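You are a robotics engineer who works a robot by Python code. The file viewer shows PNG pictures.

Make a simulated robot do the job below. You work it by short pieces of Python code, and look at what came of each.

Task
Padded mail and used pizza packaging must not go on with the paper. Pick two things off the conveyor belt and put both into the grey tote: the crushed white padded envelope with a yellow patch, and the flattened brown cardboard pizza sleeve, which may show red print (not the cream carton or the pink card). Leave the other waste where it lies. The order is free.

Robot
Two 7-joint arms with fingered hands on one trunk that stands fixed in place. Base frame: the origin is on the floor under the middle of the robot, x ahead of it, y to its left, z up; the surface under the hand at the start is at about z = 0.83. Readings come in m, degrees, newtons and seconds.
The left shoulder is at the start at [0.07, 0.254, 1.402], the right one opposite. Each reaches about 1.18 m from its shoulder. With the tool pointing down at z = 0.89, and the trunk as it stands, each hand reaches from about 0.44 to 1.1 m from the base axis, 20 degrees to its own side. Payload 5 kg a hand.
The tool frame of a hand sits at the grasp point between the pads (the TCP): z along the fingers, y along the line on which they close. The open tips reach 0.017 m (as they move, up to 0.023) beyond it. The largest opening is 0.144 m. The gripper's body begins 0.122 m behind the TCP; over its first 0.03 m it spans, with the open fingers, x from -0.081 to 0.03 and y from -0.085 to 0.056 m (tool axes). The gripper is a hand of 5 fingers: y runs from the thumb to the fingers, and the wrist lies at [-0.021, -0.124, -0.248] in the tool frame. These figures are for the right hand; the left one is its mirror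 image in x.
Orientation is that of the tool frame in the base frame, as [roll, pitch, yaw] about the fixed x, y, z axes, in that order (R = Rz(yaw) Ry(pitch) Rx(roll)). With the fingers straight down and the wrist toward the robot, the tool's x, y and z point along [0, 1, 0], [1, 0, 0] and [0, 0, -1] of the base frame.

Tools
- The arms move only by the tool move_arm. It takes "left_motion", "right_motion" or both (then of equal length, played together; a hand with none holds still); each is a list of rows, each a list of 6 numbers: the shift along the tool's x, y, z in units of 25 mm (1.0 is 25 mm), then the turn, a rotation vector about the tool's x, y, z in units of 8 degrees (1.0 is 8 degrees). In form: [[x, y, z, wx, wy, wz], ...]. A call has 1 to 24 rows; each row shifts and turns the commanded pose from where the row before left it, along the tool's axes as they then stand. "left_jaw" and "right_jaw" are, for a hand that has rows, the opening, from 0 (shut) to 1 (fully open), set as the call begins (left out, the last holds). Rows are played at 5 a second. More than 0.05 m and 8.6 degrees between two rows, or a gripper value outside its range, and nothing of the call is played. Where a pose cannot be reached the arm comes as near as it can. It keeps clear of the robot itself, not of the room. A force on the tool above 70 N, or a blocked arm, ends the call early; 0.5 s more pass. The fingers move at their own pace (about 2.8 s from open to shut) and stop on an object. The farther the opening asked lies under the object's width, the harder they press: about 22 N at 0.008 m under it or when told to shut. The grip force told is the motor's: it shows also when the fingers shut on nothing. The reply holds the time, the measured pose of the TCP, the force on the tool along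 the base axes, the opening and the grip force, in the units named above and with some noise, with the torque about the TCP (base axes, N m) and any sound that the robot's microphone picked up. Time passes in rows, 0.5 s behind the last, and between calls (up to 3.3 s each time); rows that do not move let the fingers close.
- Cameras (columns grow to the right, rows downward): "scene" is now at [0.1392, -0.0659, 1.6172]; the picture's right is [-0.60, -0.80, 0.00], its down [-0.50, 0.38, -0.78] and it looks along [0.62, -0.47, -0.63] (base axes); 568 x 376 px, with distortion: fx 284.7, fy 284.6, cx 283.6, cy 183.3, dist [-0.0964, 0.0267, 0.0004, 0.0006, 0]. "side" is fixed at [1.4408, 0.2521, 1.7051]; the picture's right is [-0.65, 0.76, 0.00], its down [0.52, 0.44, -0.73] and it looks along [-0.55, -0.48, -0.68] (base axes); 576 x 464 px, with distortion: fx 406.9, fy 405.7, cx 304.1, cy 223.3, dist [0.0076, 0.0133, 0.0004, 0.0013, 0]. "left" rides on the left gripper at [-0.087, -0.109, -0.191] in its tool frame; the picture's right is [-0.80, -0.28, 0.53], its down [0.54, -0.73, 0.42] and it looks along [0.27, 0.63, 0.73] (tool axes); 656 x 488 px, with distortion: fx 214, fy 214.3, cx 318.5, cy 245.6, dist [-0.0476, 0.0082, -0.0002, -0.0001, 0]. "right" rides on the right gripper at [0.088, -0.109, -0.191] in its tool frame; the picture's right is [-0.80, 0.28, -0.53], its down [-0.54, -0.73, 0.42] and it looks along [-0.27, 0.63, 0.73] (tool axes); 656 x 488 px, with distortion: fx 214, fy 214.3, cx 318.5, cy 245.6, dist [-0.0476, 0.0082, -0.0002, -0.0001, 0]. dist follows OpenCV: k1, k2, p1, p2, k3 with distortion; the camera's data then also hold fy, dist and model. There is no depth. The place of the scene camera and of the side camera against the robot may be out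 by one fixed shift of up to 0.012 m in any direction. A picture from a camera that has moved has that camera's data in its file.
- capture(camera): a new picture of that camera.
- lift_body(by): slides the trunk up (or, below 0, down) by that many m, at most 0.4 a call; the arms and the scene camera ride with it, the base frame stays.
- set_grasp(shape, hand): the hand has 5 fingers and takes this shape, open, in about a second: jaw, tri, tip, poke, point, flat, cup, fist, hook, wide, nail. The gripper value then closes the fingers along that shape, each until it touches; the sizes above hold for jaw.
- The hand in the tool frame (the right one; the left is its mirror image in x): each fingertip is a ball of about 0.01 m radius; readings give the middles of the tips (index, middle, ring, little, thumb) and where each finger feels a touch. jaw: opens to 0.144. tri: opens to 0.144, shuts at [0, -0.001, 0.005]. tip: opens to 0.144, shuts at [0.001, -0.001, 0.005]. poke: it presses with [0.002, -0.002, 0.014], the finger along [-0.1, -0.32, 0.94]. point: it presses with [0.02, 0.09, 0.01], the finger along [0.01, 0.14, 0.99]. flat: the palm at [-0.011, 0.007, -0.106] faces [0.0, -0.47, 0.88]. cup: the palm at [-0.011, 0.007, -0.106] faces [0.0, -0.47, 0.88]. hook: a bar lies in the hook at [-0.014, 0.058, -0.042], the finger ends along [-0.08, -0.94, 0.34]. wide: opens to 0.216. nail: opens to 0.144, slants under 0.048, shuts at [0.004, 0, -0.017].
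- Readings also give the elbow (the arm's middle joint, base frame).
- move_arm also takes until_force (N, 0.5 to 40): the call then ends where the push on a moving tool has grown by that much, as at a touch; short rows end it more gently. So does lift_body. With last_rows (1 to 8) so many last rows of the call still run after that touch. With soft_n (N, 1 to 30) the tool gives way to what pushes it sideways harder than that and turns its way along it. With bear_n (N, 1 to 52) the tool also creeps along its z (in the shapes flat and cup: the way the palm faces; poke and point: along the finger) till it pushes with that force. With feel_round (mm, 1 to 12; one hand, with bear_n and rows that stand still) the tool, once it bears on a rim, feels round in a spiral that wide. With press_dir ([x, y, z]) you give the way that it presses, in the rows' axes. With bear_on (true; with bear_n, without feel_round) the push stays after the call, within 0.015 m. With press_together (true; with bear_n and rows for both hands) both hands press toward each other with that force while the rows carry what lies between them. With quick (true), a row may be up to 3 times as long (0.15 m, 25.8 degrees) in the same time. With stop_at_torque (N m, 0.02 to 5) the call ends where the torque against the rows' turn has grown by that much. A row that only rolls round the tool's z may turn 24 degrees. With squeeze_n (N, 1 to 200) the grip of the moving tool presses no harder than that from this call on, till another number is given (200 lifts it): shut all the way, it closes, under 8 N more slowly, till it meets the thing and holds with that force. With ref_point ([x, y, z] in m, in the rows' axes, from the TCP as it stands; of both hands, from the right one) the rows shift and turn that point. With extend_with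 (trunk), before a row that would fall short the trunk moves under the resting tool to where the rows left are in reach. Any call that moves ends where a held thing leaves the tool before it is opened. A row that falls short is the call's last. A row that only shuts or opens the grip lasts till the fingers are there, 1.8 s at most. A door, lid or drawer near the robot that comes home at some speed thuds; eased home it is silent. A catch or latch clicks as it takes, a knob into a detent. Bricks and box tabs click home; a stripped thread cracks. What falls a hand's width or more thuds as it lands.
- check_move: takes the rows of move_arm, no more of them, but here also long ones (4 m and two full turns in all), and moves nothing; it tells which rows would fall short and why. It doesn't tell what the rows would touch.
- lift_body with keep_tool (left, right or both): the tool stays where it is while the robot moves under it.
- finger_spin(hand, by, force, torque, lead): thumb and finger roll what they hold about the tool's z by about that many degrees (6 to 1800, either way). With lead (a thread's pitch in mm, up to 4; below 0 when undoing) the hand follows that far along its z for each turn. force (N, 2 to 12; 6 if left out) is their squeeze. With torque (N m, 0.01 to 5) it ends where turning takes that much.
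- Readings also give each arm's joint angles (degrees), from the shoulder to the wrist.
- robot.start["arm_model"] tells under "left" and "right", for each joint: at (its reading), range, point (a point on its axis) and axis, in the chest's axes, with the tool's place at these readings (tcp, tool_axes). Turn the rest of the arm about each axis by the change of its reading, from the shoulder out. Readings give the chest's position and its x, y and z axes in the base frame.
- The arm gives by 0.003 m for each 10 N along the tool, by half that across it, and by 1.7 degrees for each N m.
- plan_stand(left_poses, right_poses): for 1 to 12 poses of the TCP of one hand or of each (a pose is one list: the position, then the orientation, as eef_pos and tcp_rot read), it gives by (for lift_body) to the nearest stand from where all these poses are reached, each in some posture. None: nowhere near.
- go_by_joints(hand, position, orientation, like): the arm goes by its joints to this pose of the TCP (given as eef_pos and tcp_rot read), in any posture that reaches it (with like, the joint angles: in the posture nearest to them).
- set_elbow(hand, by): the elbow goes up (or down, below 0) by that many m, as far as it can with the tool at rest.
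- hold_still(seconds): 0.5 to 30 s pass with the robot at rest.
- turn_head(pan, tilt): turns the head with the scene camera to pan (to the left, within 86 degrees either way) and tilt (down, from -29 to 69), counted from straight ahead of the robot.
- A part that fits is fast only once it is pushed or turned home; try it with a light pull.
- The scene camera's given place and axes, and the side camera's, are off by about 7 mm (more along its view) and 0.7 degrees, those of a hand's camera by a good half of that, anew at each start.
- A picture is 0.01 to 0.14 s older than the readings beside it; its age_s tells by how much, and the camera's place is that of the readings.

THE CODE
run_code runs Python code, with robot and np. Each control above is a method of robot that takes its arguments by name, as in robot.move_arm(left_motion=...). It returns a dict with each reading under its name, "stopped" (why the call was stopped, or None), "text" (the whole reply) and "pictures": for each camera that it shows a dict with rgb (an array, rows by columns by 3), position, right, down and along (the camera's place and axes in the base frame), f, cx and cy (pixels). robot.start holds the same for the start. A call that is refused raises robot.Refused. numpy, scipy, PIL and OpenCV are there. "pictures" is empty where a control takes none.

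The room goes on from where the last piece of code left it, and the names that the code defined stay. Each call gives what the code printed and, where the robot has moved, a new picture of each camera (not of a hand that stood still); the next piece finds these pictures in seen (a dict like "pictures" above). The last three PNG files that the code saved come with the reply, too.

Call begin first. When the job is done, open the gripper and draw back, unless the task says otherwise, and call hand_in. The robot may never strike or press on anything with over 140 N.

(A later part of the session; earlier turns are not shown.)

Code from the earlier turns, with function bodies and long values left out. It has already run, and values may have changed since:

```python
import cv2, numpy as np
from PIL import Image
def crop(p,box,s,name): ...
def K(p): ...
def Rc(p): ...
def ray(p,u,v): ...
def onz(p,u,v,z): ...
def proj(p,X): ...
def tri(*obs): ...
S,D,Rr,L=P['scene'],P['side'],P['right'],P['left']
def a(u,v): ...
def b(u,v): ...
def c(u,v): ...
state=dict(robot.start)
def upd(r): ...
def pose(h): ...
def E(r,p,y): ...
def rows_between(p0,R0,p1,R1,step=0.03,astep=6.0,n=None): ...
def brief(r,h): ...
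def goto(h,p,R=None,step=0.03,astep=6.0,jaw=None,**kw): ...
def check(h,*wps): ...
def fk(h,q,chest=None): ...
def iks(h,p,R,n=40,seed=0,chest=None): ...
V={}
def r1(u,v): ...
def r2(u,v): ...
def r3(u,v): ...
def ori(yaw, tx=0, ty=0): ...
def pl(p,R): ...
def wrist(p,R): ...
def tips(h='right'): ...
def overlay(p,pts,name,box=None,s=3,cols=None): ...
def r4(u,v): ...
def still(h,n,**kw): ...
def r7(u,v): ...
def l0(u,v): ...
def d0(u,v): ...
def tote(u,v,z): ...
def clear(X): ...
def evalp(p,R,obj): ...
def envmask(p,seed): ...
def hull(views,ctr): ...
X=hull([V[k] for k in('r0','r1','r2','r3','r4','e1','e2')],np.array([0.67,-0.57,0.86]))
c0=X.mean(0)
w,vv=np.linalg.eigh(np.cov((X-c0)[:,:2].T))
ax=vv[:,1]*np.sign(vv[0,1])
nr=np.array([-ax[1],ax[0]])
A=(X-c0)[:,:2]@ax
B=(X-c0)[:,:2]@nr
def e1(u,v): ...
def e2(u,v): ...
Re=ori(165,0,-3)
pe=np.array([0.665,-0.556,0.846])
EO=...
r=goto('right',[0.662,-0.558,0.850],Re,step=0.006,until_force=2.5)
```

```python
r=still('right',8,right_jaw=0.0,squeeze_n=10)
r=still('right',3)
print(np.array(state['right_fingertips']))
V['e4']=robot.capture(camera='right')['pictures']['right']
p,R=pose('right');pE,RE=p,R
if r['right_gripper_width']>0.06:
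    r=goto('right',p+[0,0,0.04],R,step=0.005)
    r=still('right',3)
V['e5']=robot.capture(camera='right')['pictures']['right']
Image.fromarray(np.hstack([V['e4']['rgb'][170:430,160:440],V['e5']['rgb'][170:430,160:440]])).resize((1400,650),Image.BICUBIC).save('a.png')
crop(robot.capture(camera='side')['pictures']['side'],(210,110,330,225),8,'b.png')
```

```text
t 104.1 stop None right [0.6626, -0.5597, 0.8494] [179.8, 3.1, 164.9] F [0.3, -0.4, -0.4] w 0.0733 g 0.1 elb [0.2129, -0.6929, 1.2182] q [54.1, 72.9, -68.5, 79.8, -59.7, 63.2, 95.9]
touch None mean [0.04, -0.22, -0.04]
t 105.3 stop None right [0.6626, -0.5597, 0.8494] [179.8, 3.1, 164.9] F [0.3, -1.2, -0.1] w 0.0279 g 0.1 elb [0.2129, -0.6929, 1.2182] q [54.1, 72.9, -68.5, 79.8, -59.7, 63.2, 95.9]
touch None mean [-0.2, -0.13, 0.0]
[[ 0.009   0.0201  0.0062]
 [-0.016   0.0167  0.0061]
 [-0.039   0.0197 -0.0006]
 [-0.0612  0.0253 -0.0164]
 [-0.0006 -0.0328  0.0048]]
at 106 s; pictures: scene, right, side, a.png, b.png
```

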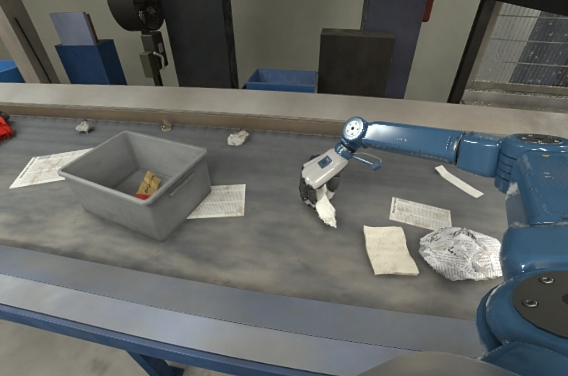

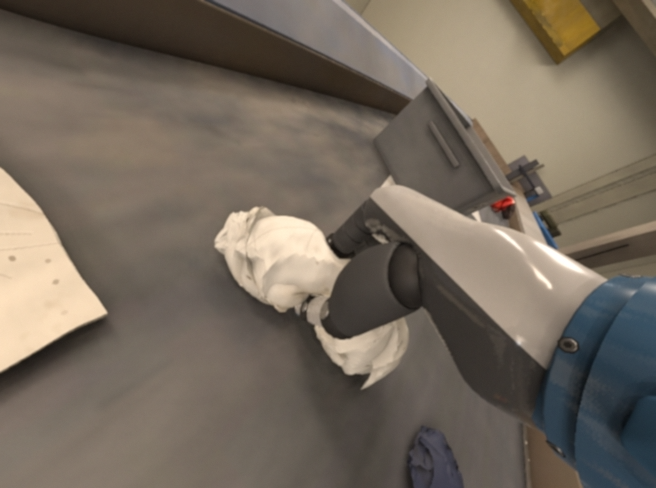

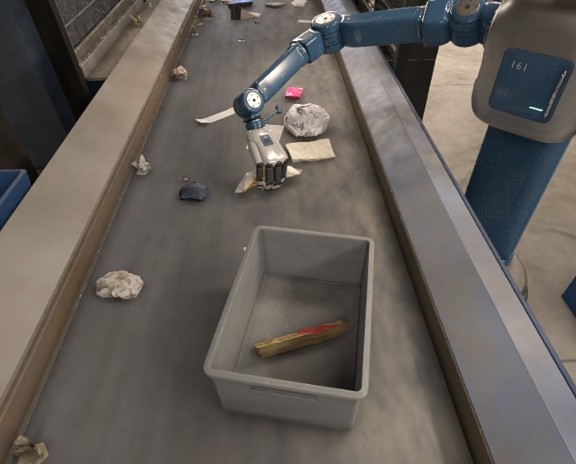

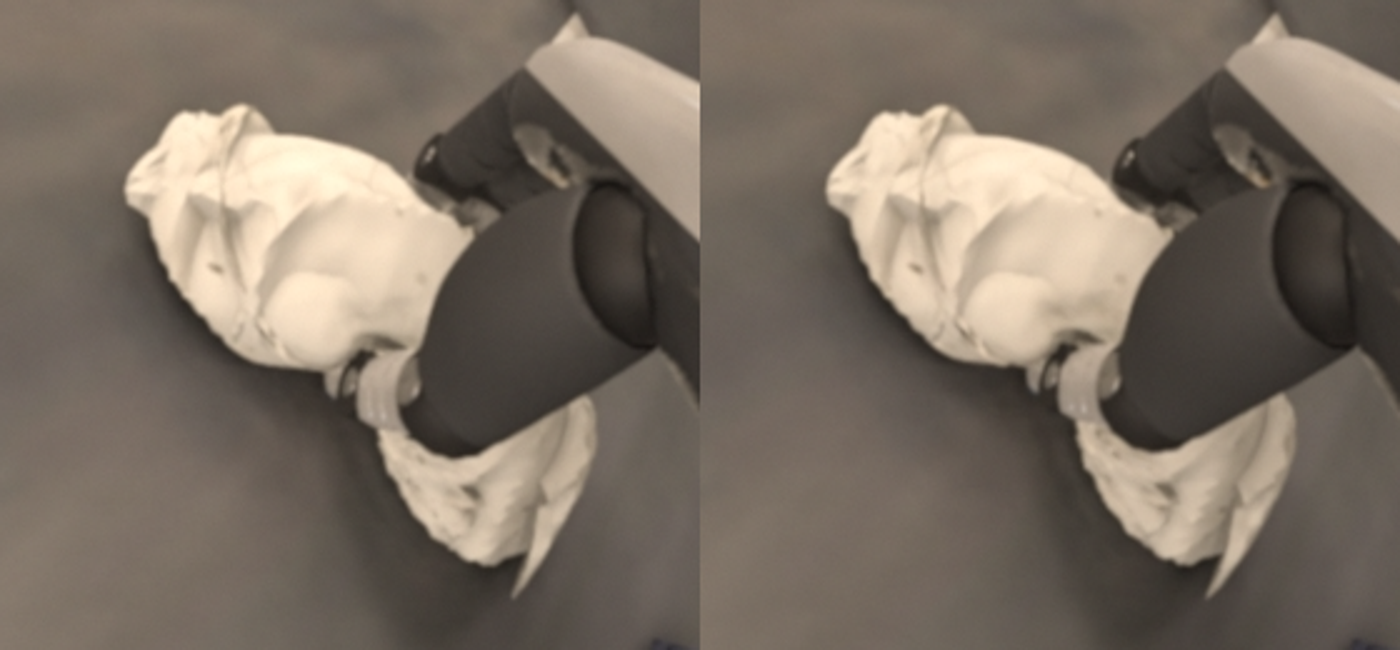

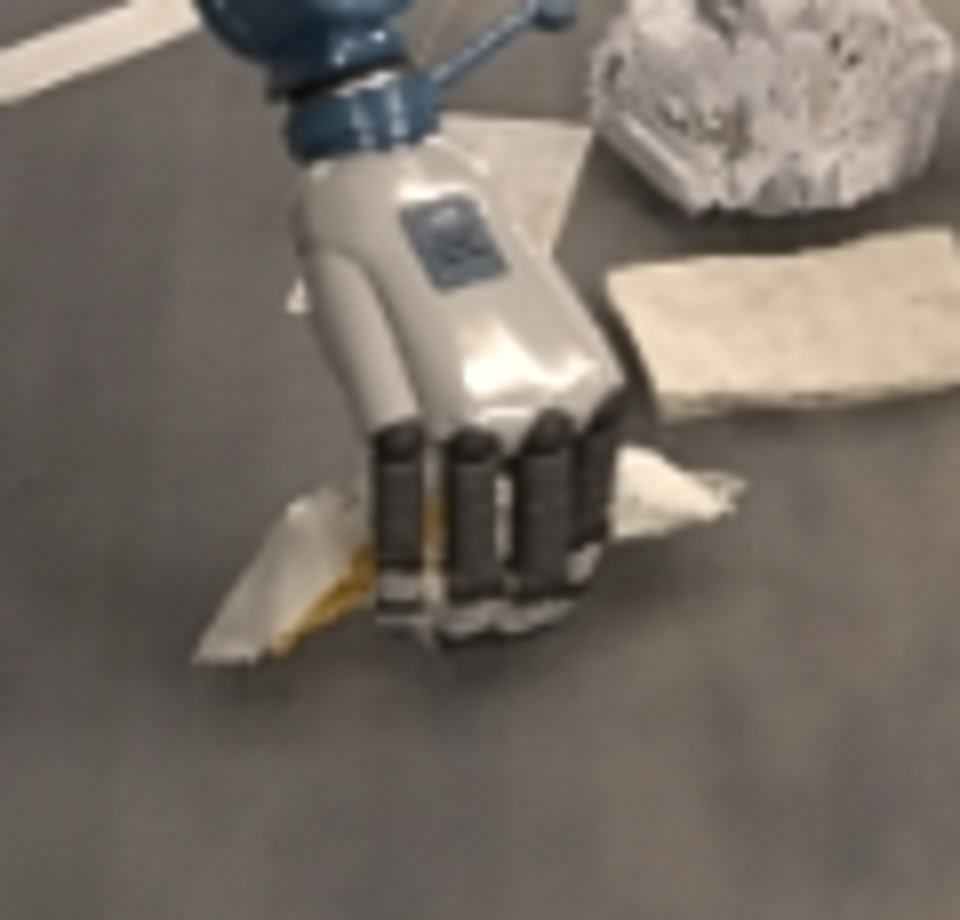

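```python
r=still('right',5)
print(np.array(state['right_fingertips']))
V['e4']=robot.capture(camera='right')['pictures']['right']
p,R=pose('right');pE,RE=p,R
r=goto('right',p+[0,0,0.04],R,step=0.005)
r=still('right',3)
V['e5']=robot.capture(camera='right')['pictures']['right']
Image.fromarray(np.hstack([V['e4']['rgb'][170:430,160:440],V['e5']['rgb'][170:430,160:440]])).resize((1400,650),Image.BICUBIC).save('a.png')
crop(robot.capture(camera='side')['pictures']['side'],(210,110,330,225),8,'b.png')
```

```text
t 110.8 stop None right [0.6626, -0.5598, 0.8494] [179.8, 3.1, 164.9] F [-0.9, 0.2, 1.1] w 0.0002 g 10.2 elb [0.2129, -0.6929, 1.2182] q [54.1, 72.9, -68.5, 79.8, -59.7, 63.2, 95.9]
touch None mean [-0.01, -0.05, 0.05]
[[ 0.0091  0.004   0.0059]
 [-0.017   0.0001  0.0041]
 [-0.0387  0.0033 -0.0003]
 [-0.0607  0.0059 -0.0173]
 [-0.0006 -0.0099  0.003 ]]
t 113.8 stop None right [0.6625, -0.5612, 0.8891] [-179.7, 2.8, 165.5] F [0.1, -0.8, -0.2] w 0.0002 g 9.9 elb [0.2097, -0.6982, 1.2289] q [56.7, 74.1, -67.4, 81.7, -60.9, 66.4, 98.8]
t 114.6 stop None right [0.6631, -0.561, 0.8897] [-179.7, 2.8, 165.5] F [0.5, -0.3, -0.1] w 0.0002 g 9.7 elb [0.2097, -0.6982, 1.2289] q [56.7, 74.1, -67.4, 81.6, -60.9, 66.4, 98.8]
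touch None mean [-0.08, 0.12, 0.15]
at 115 s; pictures: scene, right, side, a.png, b.png
```

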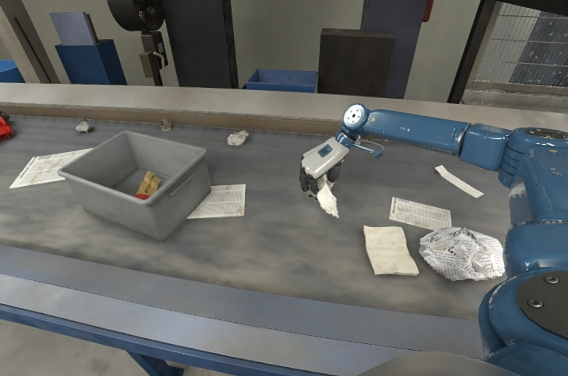

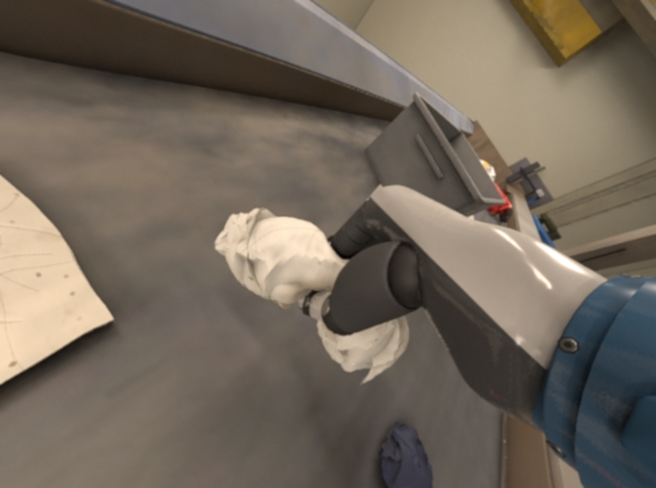

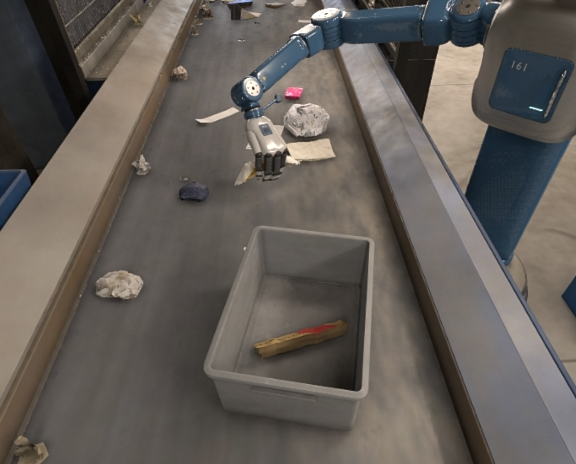

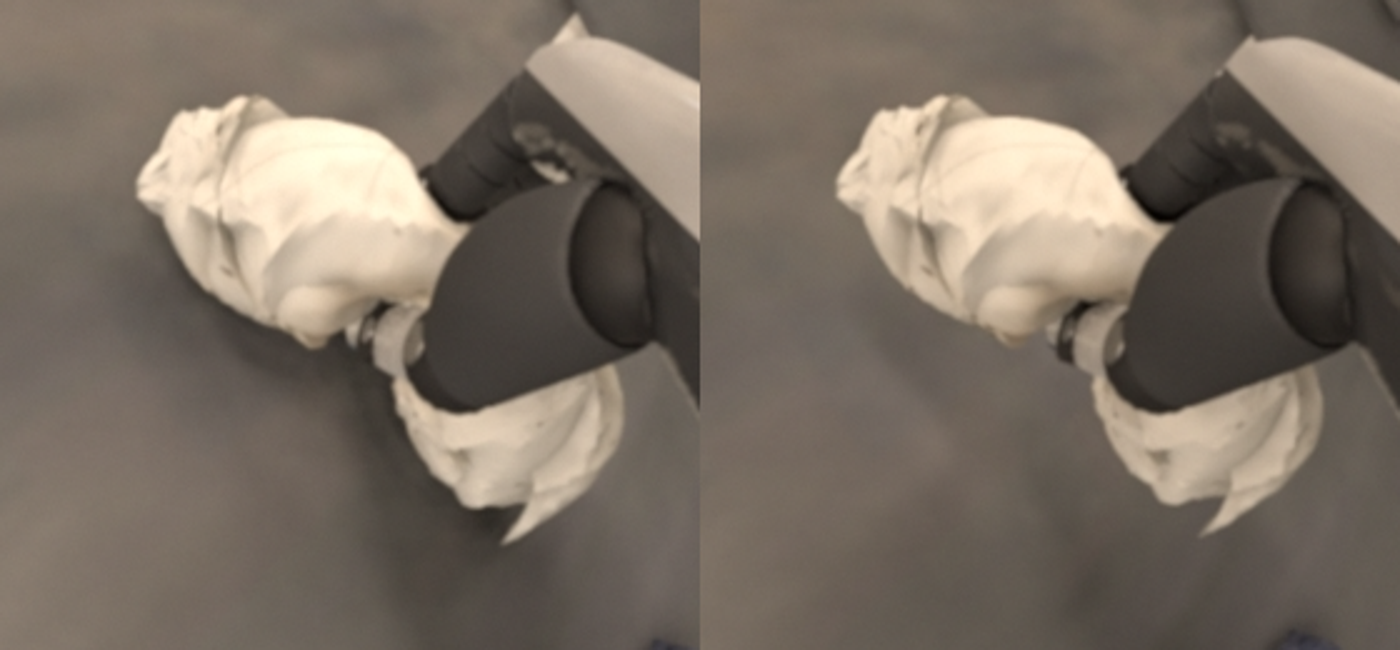

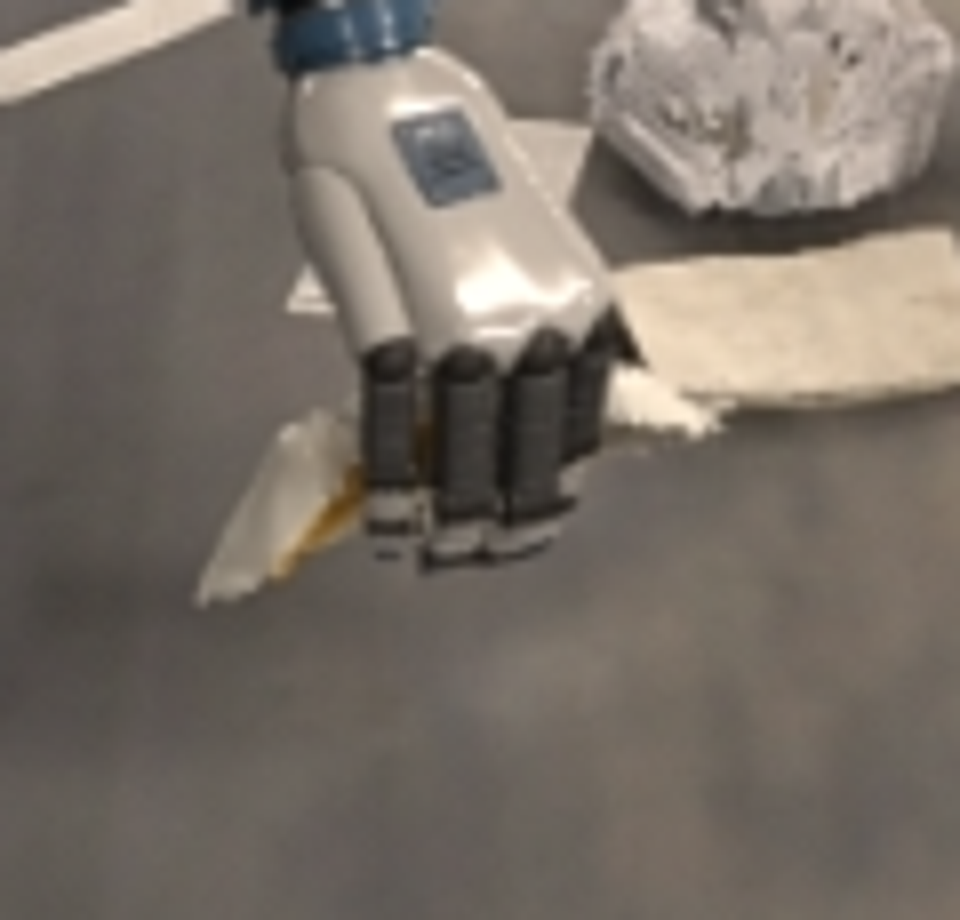

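```python
EN=np.array([[x,y,z] for z in (0.018,-0.02) for x,y in [(0.122,0.0),(0.115,-0.02),(0.08,0.045),(0.08,-0.045),(0.04,0.065),(0.04,-0.06),(-0.04,0.065),(-0.04,-0.06),(-0.09,0.05),(-0.09,-0.05),(-0.125,0.025),(-0.125,-0.05),(-0.135,0)]])
handpts=np.array([[x,y,z] for x in(-0.075,0.025) for y,z in((0.108,0.0),(0.10,-0.06),(0.056,-0.122),(0.0,-0.184),(-0.12,-0.184))]+[[x,y,z] for x in(-0.02,0.03) for y,z in((-0.10,0.0),(-0.10,-0.06),(-0.085,-0.122))])
best=[]
for yaw in range(145,206,5):
  for tx in (-5,0):
    for ty in (-8,-12,-16):
      R=ori(yaw,tx,ty)
      for u in np.arange(-0.07,0.03,0.01):
        for v in (-0.005,0,0.005,0.01,0.015,0.02):
          e=evalp(tote(u,v,0.91),R,EN)
          if e['reach']<0.893: best.append((min(e['obj'],e['hand'],e['cam']),round(u,3),v,yaw,tx,ty,{k:float(x) for k,x in e.items()}))
best.sort(key=lambda x:-x[0])
for x in best[:8]: print(x)
_,u,v,yaw,tx,ty,_=best[0]
Rp=ori(yaw,tx,ty)
wps=[([0.67,-0.555,1.0],RE),([0.76,-0.44,1.10],ori(165,0,-8)),(tote(u,v,1.10),Rp)]
c_=check('right',*wps,(tote(u,v,0.90),Rp))
if 'every row' in c_['text']:
  for p,R in wps:
    r=goto('right',p,R,step=0.02,astep=3)
    if r['stopped']: break
  upd(robot.turn_head(pan=-15,tilt=32));
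```

```text
(np.float64(0.021), np.float64(-0.05), 0.005, 175, 0, -16, {'obj': 0.021, 'hand': 0.022, 'cam': 0.041, 'wr': 0.094, 'reach': 0.889, 'low': 0.859})
(np.float64(0.02), np.float64(-0.05), 0.015, 165, -5, -8, {'obj': 0.02, 'hand': 0.024, 'cam': 0.047, 'wr': 0.086, 'reach': 0.892, 'low': 0.875})
(np.float64(0.02), np.float64(-0.05), 0.015, 165, -5, -12, {'obj': 0.02, 'hand': 0.024, 'cam': 0.041, 'wr': 0.084, 'reach': 0.876, 'low': 0.867})
(np.float64(0.02), np.float64(-0.04), 0.015, 165, -5, -12, {'obj': 0.02, 'hand': 0.024, 'cam': 0.038, 'wr': 0.085, 'reach': 0.885, 'low': 0.867})
(np.float64(0.02), np.float64(-0.04), 0.015, 165, -5, -16, {'obj': 0.02, 'hand': 0.021, 'cam': 0.031, 'wr': 0.081, 'reach': 0.869, 'low': 0.859})
(np.float64(0.02), np.float64(-0.03), 0.015, 165, -5, -16, {'obj': 0.02, 'hand': 0.021, 'cam': 0.029, 'wr': 0.082, 'reach': 0.878, 'low': 0.859})
(np.float64(0.02), np.float64(-0.02), 0.015, 165, -5, -16, {'obj': 0.02, 'hand': 0.021, 'cam': 0.028, 'wr': 0.083, 'reach': 0.886, 'low': 0.859})
(np.float64(0.02), np.float64(-0.06), 0.015, 165, 0, -8, {'obj': 0.02, 'hand': 0.02, 'cam': 0.057, 'wr': 0.099, 'reach': 0.888, 'low': 0.875})
every row is in reach
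right fingertips at the last pose, as now bent (base frame): [[1.0, -0.114, 0.894], [1.023, -0.12, 0.903], [1.044, -0.119, 0.913], [1.06, -0.117, 0.936], [1.007, -0.128, 0.9]]
t 120.8 stop None right [0.6706, -0.5556, 0.9996] [179.7, 3.3, 164.7] F [0.6, -0.2, -0.1] w 0.0002 g 10.3 elb [0.204, -0.6965, 1.2549] q [63.5, 76.1, -63.4, 85.2, -62.1, 73.7, 106.8]
t 123.4 stop None right [0.7582, -0.4406, 1.1004] [179.8, 8.3, 164.7] F [-0.5, 0.9, 0.2] w 0.0002 g 10.4 elb [0.2956, -0.6644, 1.2622] q [76.0, 64.8, -64.0, 86.3, -70.5, 75.0, 121.2]
t 129.0 stop None right [1.0029, -0.1154, 1.0992] [-179.7, 15.7, 175.4] F [0.0, 0.6, -0.5] w 0.0002 g 9.6 elb [0.527, -0.3575, 1.2827] q [86.1, 16.9, -68.2, 40.5, -80.4, 71.5, 108.4]
at 130 s; pictures: scene, right, side
```

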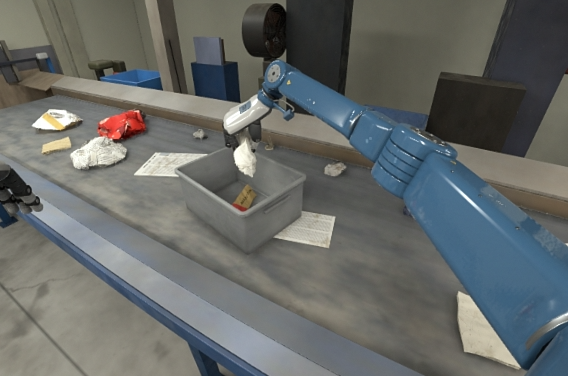

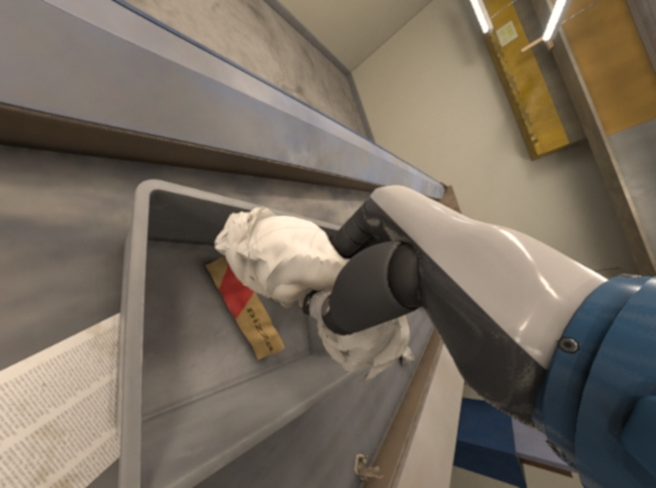

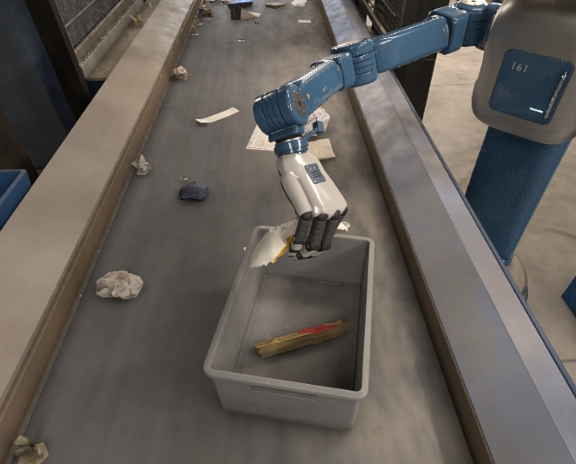

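```python
r=goto('right',tote(u,v+0.003,0.93),Rp,step=0.01,until_force=3)
print(r.get('right_touch'))
crop(robot.capture(camera='side')['pictures']['side'],(190,150,410,440),4,'b.png')
```

```text
t 141.2 stop None right [1.0041, -0.1125, 0.9296] [180.0, 16.0, 174.8] F [0.6, -1.2, 0.1] w 0.0002 g 9.5 elb [0.5205, -0.3438, 1.1991] q [75.9, 14.9, -68.9, 36.1, -80.7, 62.3, 100.3]
None
at 141 s; pictures: scene, right, side, b.png
```

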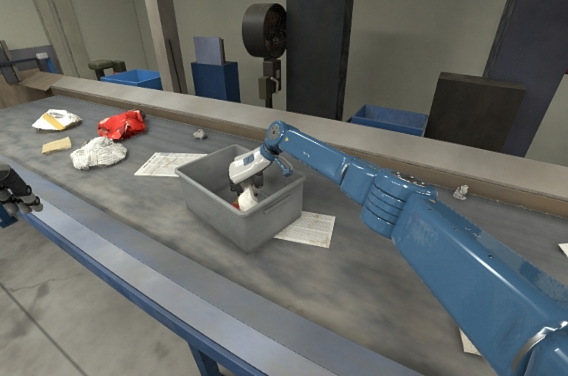

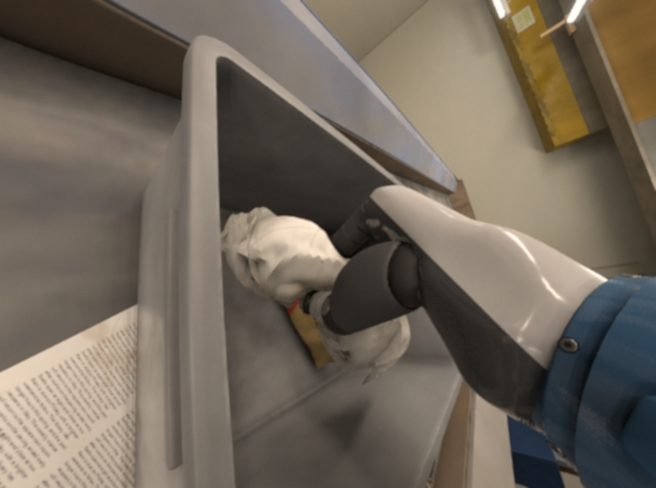

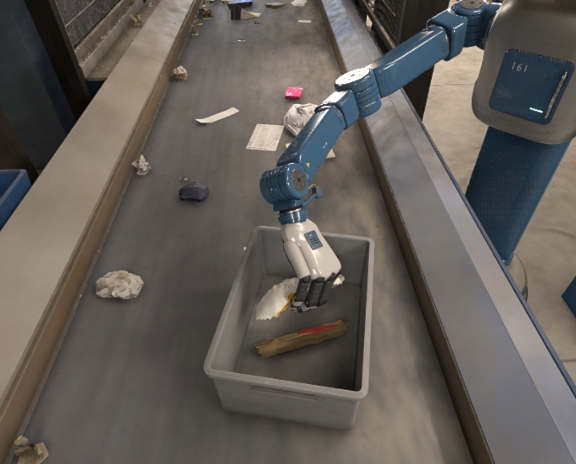

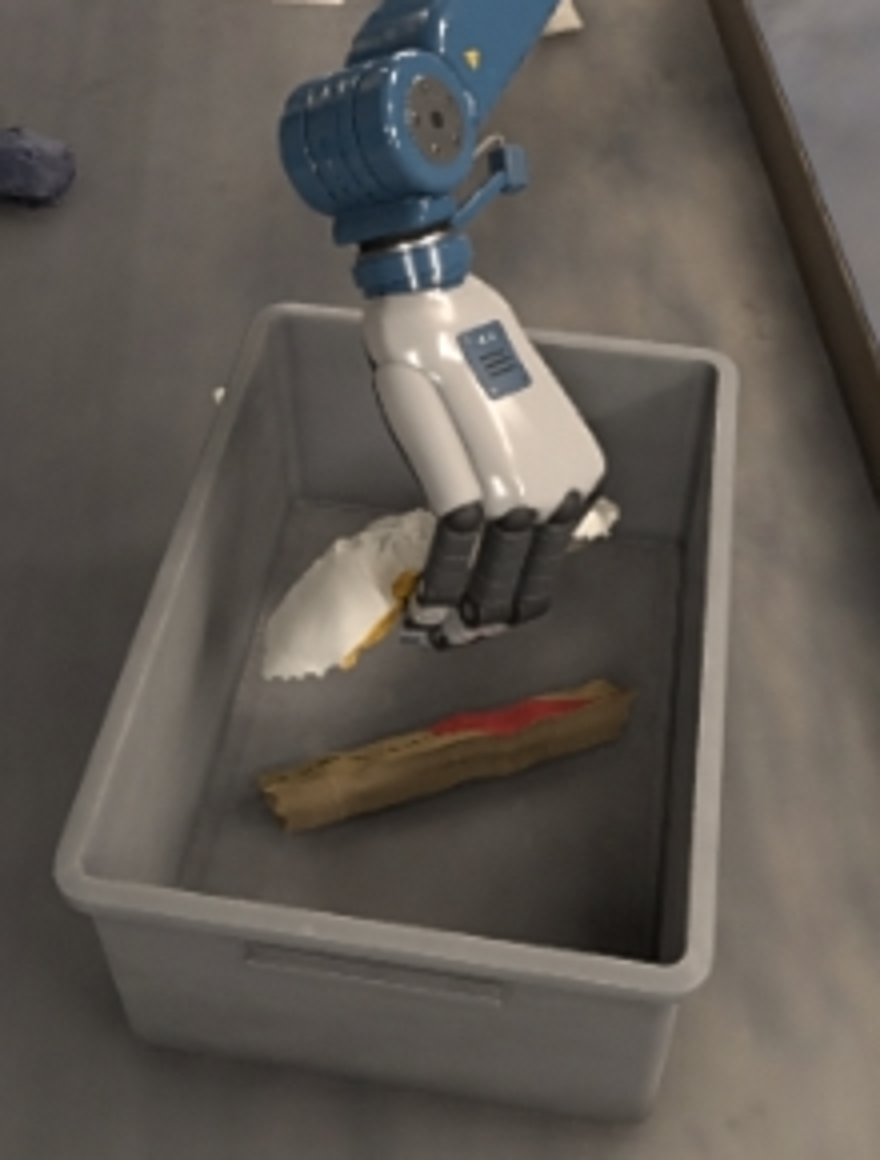

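```python
r=goto('right',tote(u-0.003,v+0.003,0.905),Rp,step=0.005,until_force=2.5)
r=still('right',10,right_jaw=0.65)
r=still('right',4)
crop(robot.capture(camera='side')['pictures']['side'],(190,150,410,440),4,'b.png')
```

```text
t 146.1 stop None right [0.9995, -0.1177, 0.9033] [180.0, 16.0, 174.8] F [0.2, 0.1, -0.2] w 0.0002 g 9.5 elb [0.5175, -0.3467, 1.1881] q [74.0, 15.5, -68.9, 36.7, -80.7, 60.9, 99.4]
t 149.0 stop None right [0.9995, -0.1176, 0.9035] [180.0, 16.0, 174.8] F [0.5, -0.4, 0.1] w 0.1422 g 0.0 elb [0.514, -0.3477, 1.1887] q [74.0, 15.5, -68.9, 36.7, -80.7, 60.9, 99.4]
touch None mean [-0.14, 0.02, -0.06]
t 149.9 stop None right [0.9995, -0.1176, 0.9035] [180.0, 16.0, 174.8] F [0.8, 0.1, -1.2] w 0.1422 g 0.0 elb [0.514, -0.3477, 1.1887] q [74.0, 15.5, -68.9, 36.7, -80.7, 60.9, 99.4]
touch None mean [-0.06, 0.1, 0.03]
at 150 s; pictures: scene, right, side, b.png
```

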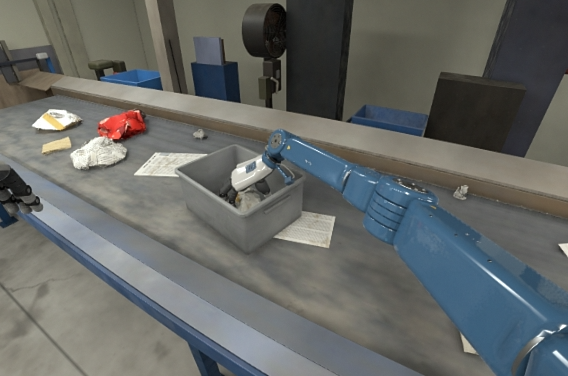

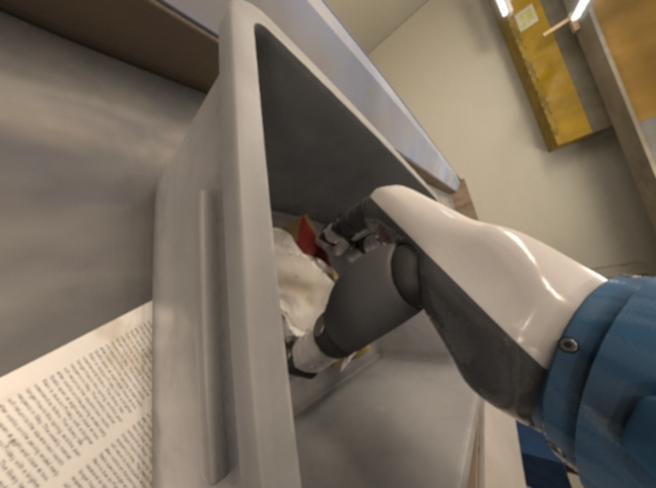

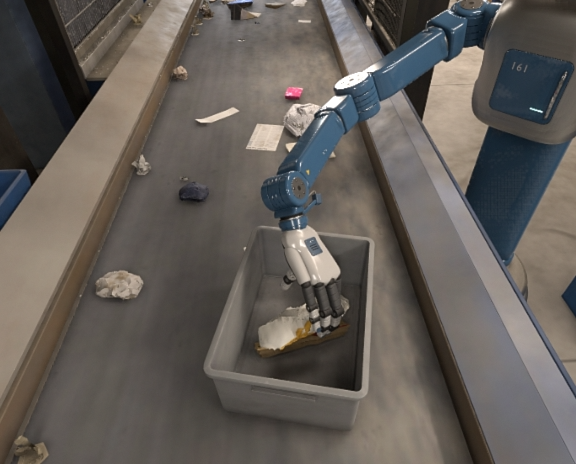

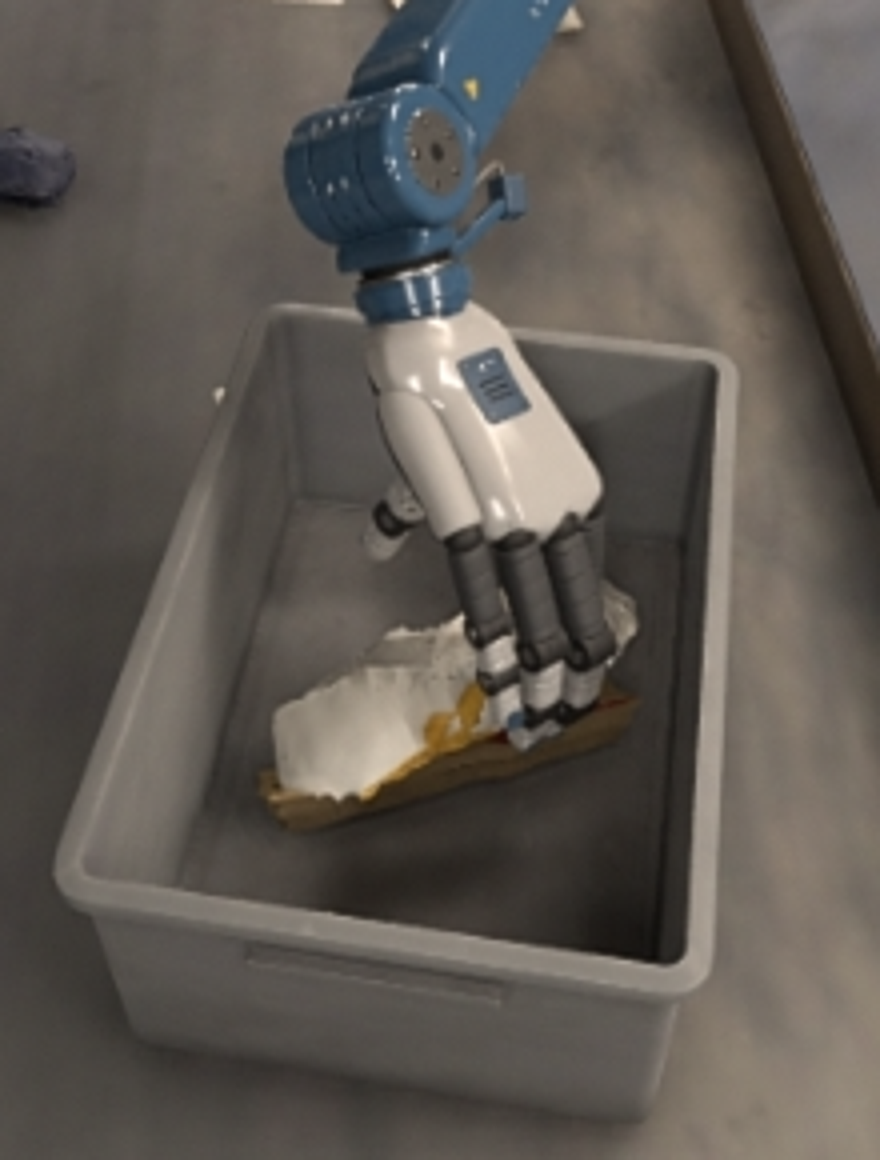

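```python
r=goto('right',tote(u,v+0.003,1.12),Rp,step=0.012)
V['f1']=robot.capture(camera='right')['pictures']['right']
if not r['stopped']:
    r=goto('right',[0.68,-0.62,1.22],ori(140,0,0),step=0.03,astep=4,jaw=0.8)
upd(robot.hold_still(seconds=2))
df=robot.capture(camera='side')['pictures']['side']
Image.fromarray(np.hstack([D['rgb'],df['rgb']])).save('a.png')
crop(df,(190,210,390,440),4,'b.png')
Image.fromarray(V['f1']['rgb']).save('c.png')
```

```text
t 154.3 stop None right [1.003, -0.1142, 1.1204] [-180.0, 15.9, 175.3] F [0.6, 0.0, 0.7] w 0.1422 g 0.0 elb [0.5319, -0.3536, 1.2944] q [87.8, 16.6, -68.7, 39.7, -79.6, 72.4, 108.6]
t 159.7 stop None right [0.6772, -0.6195, 1.2184] [179.8, 0.0, 140.1] F [0.8, -0.8, -0.4] w 0.1723 g 0.1 elb [0.208, -0.7017, 1.3042] q [83.8, 76.9, -60.2, 79.9, -68.9, 86.5, 136.2]
at 162 s; pictures: scene, right, side, a.png, b.png, c.png
```

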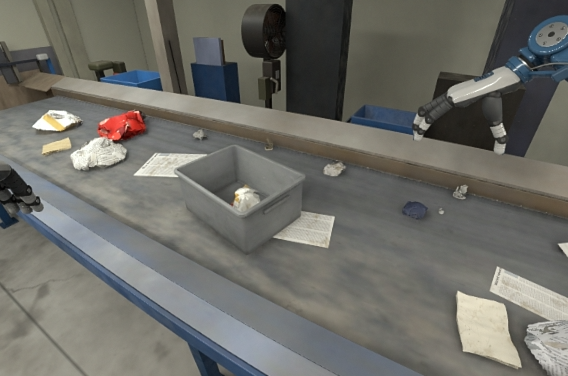

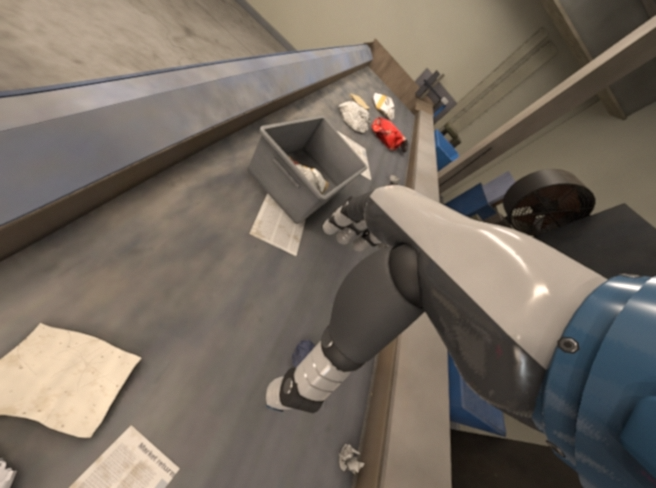

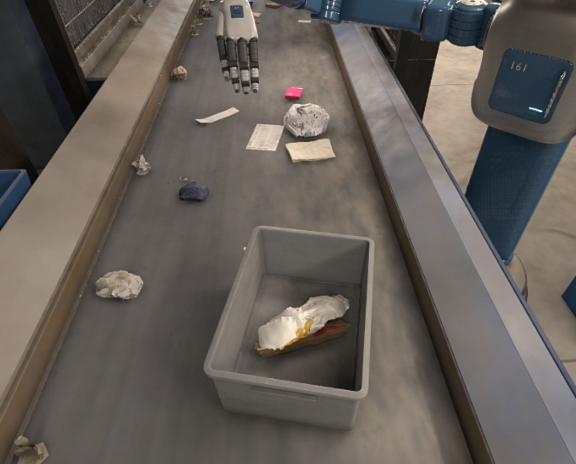

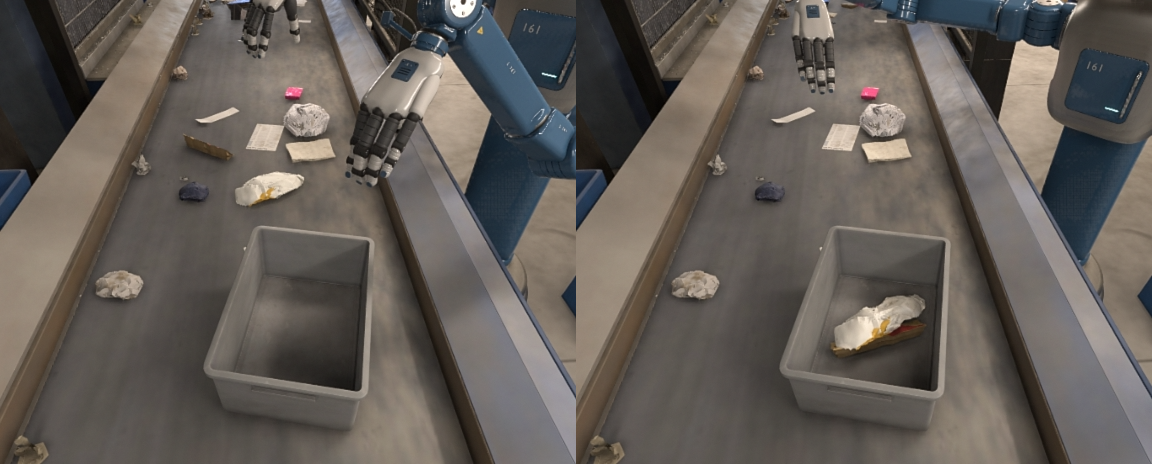

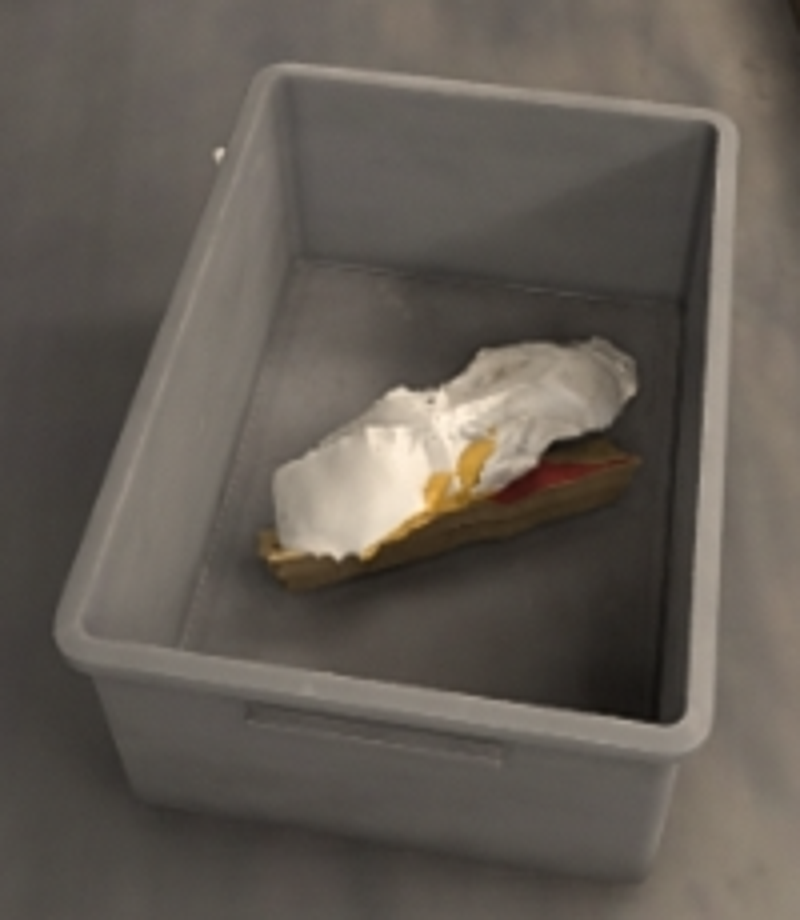

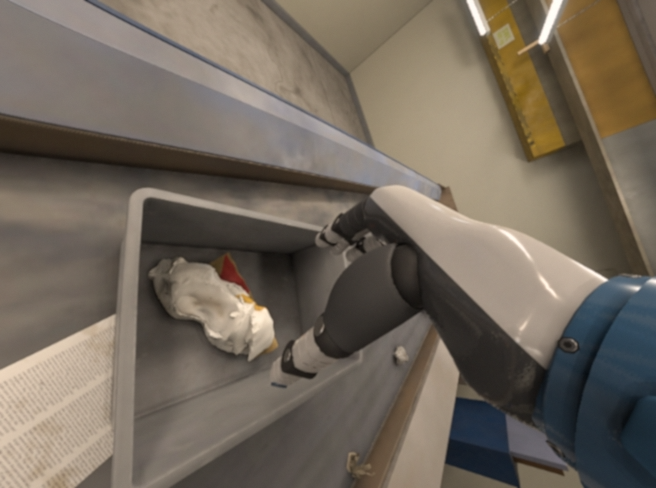

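Request:
hand_in()

```text
Handed in.
```

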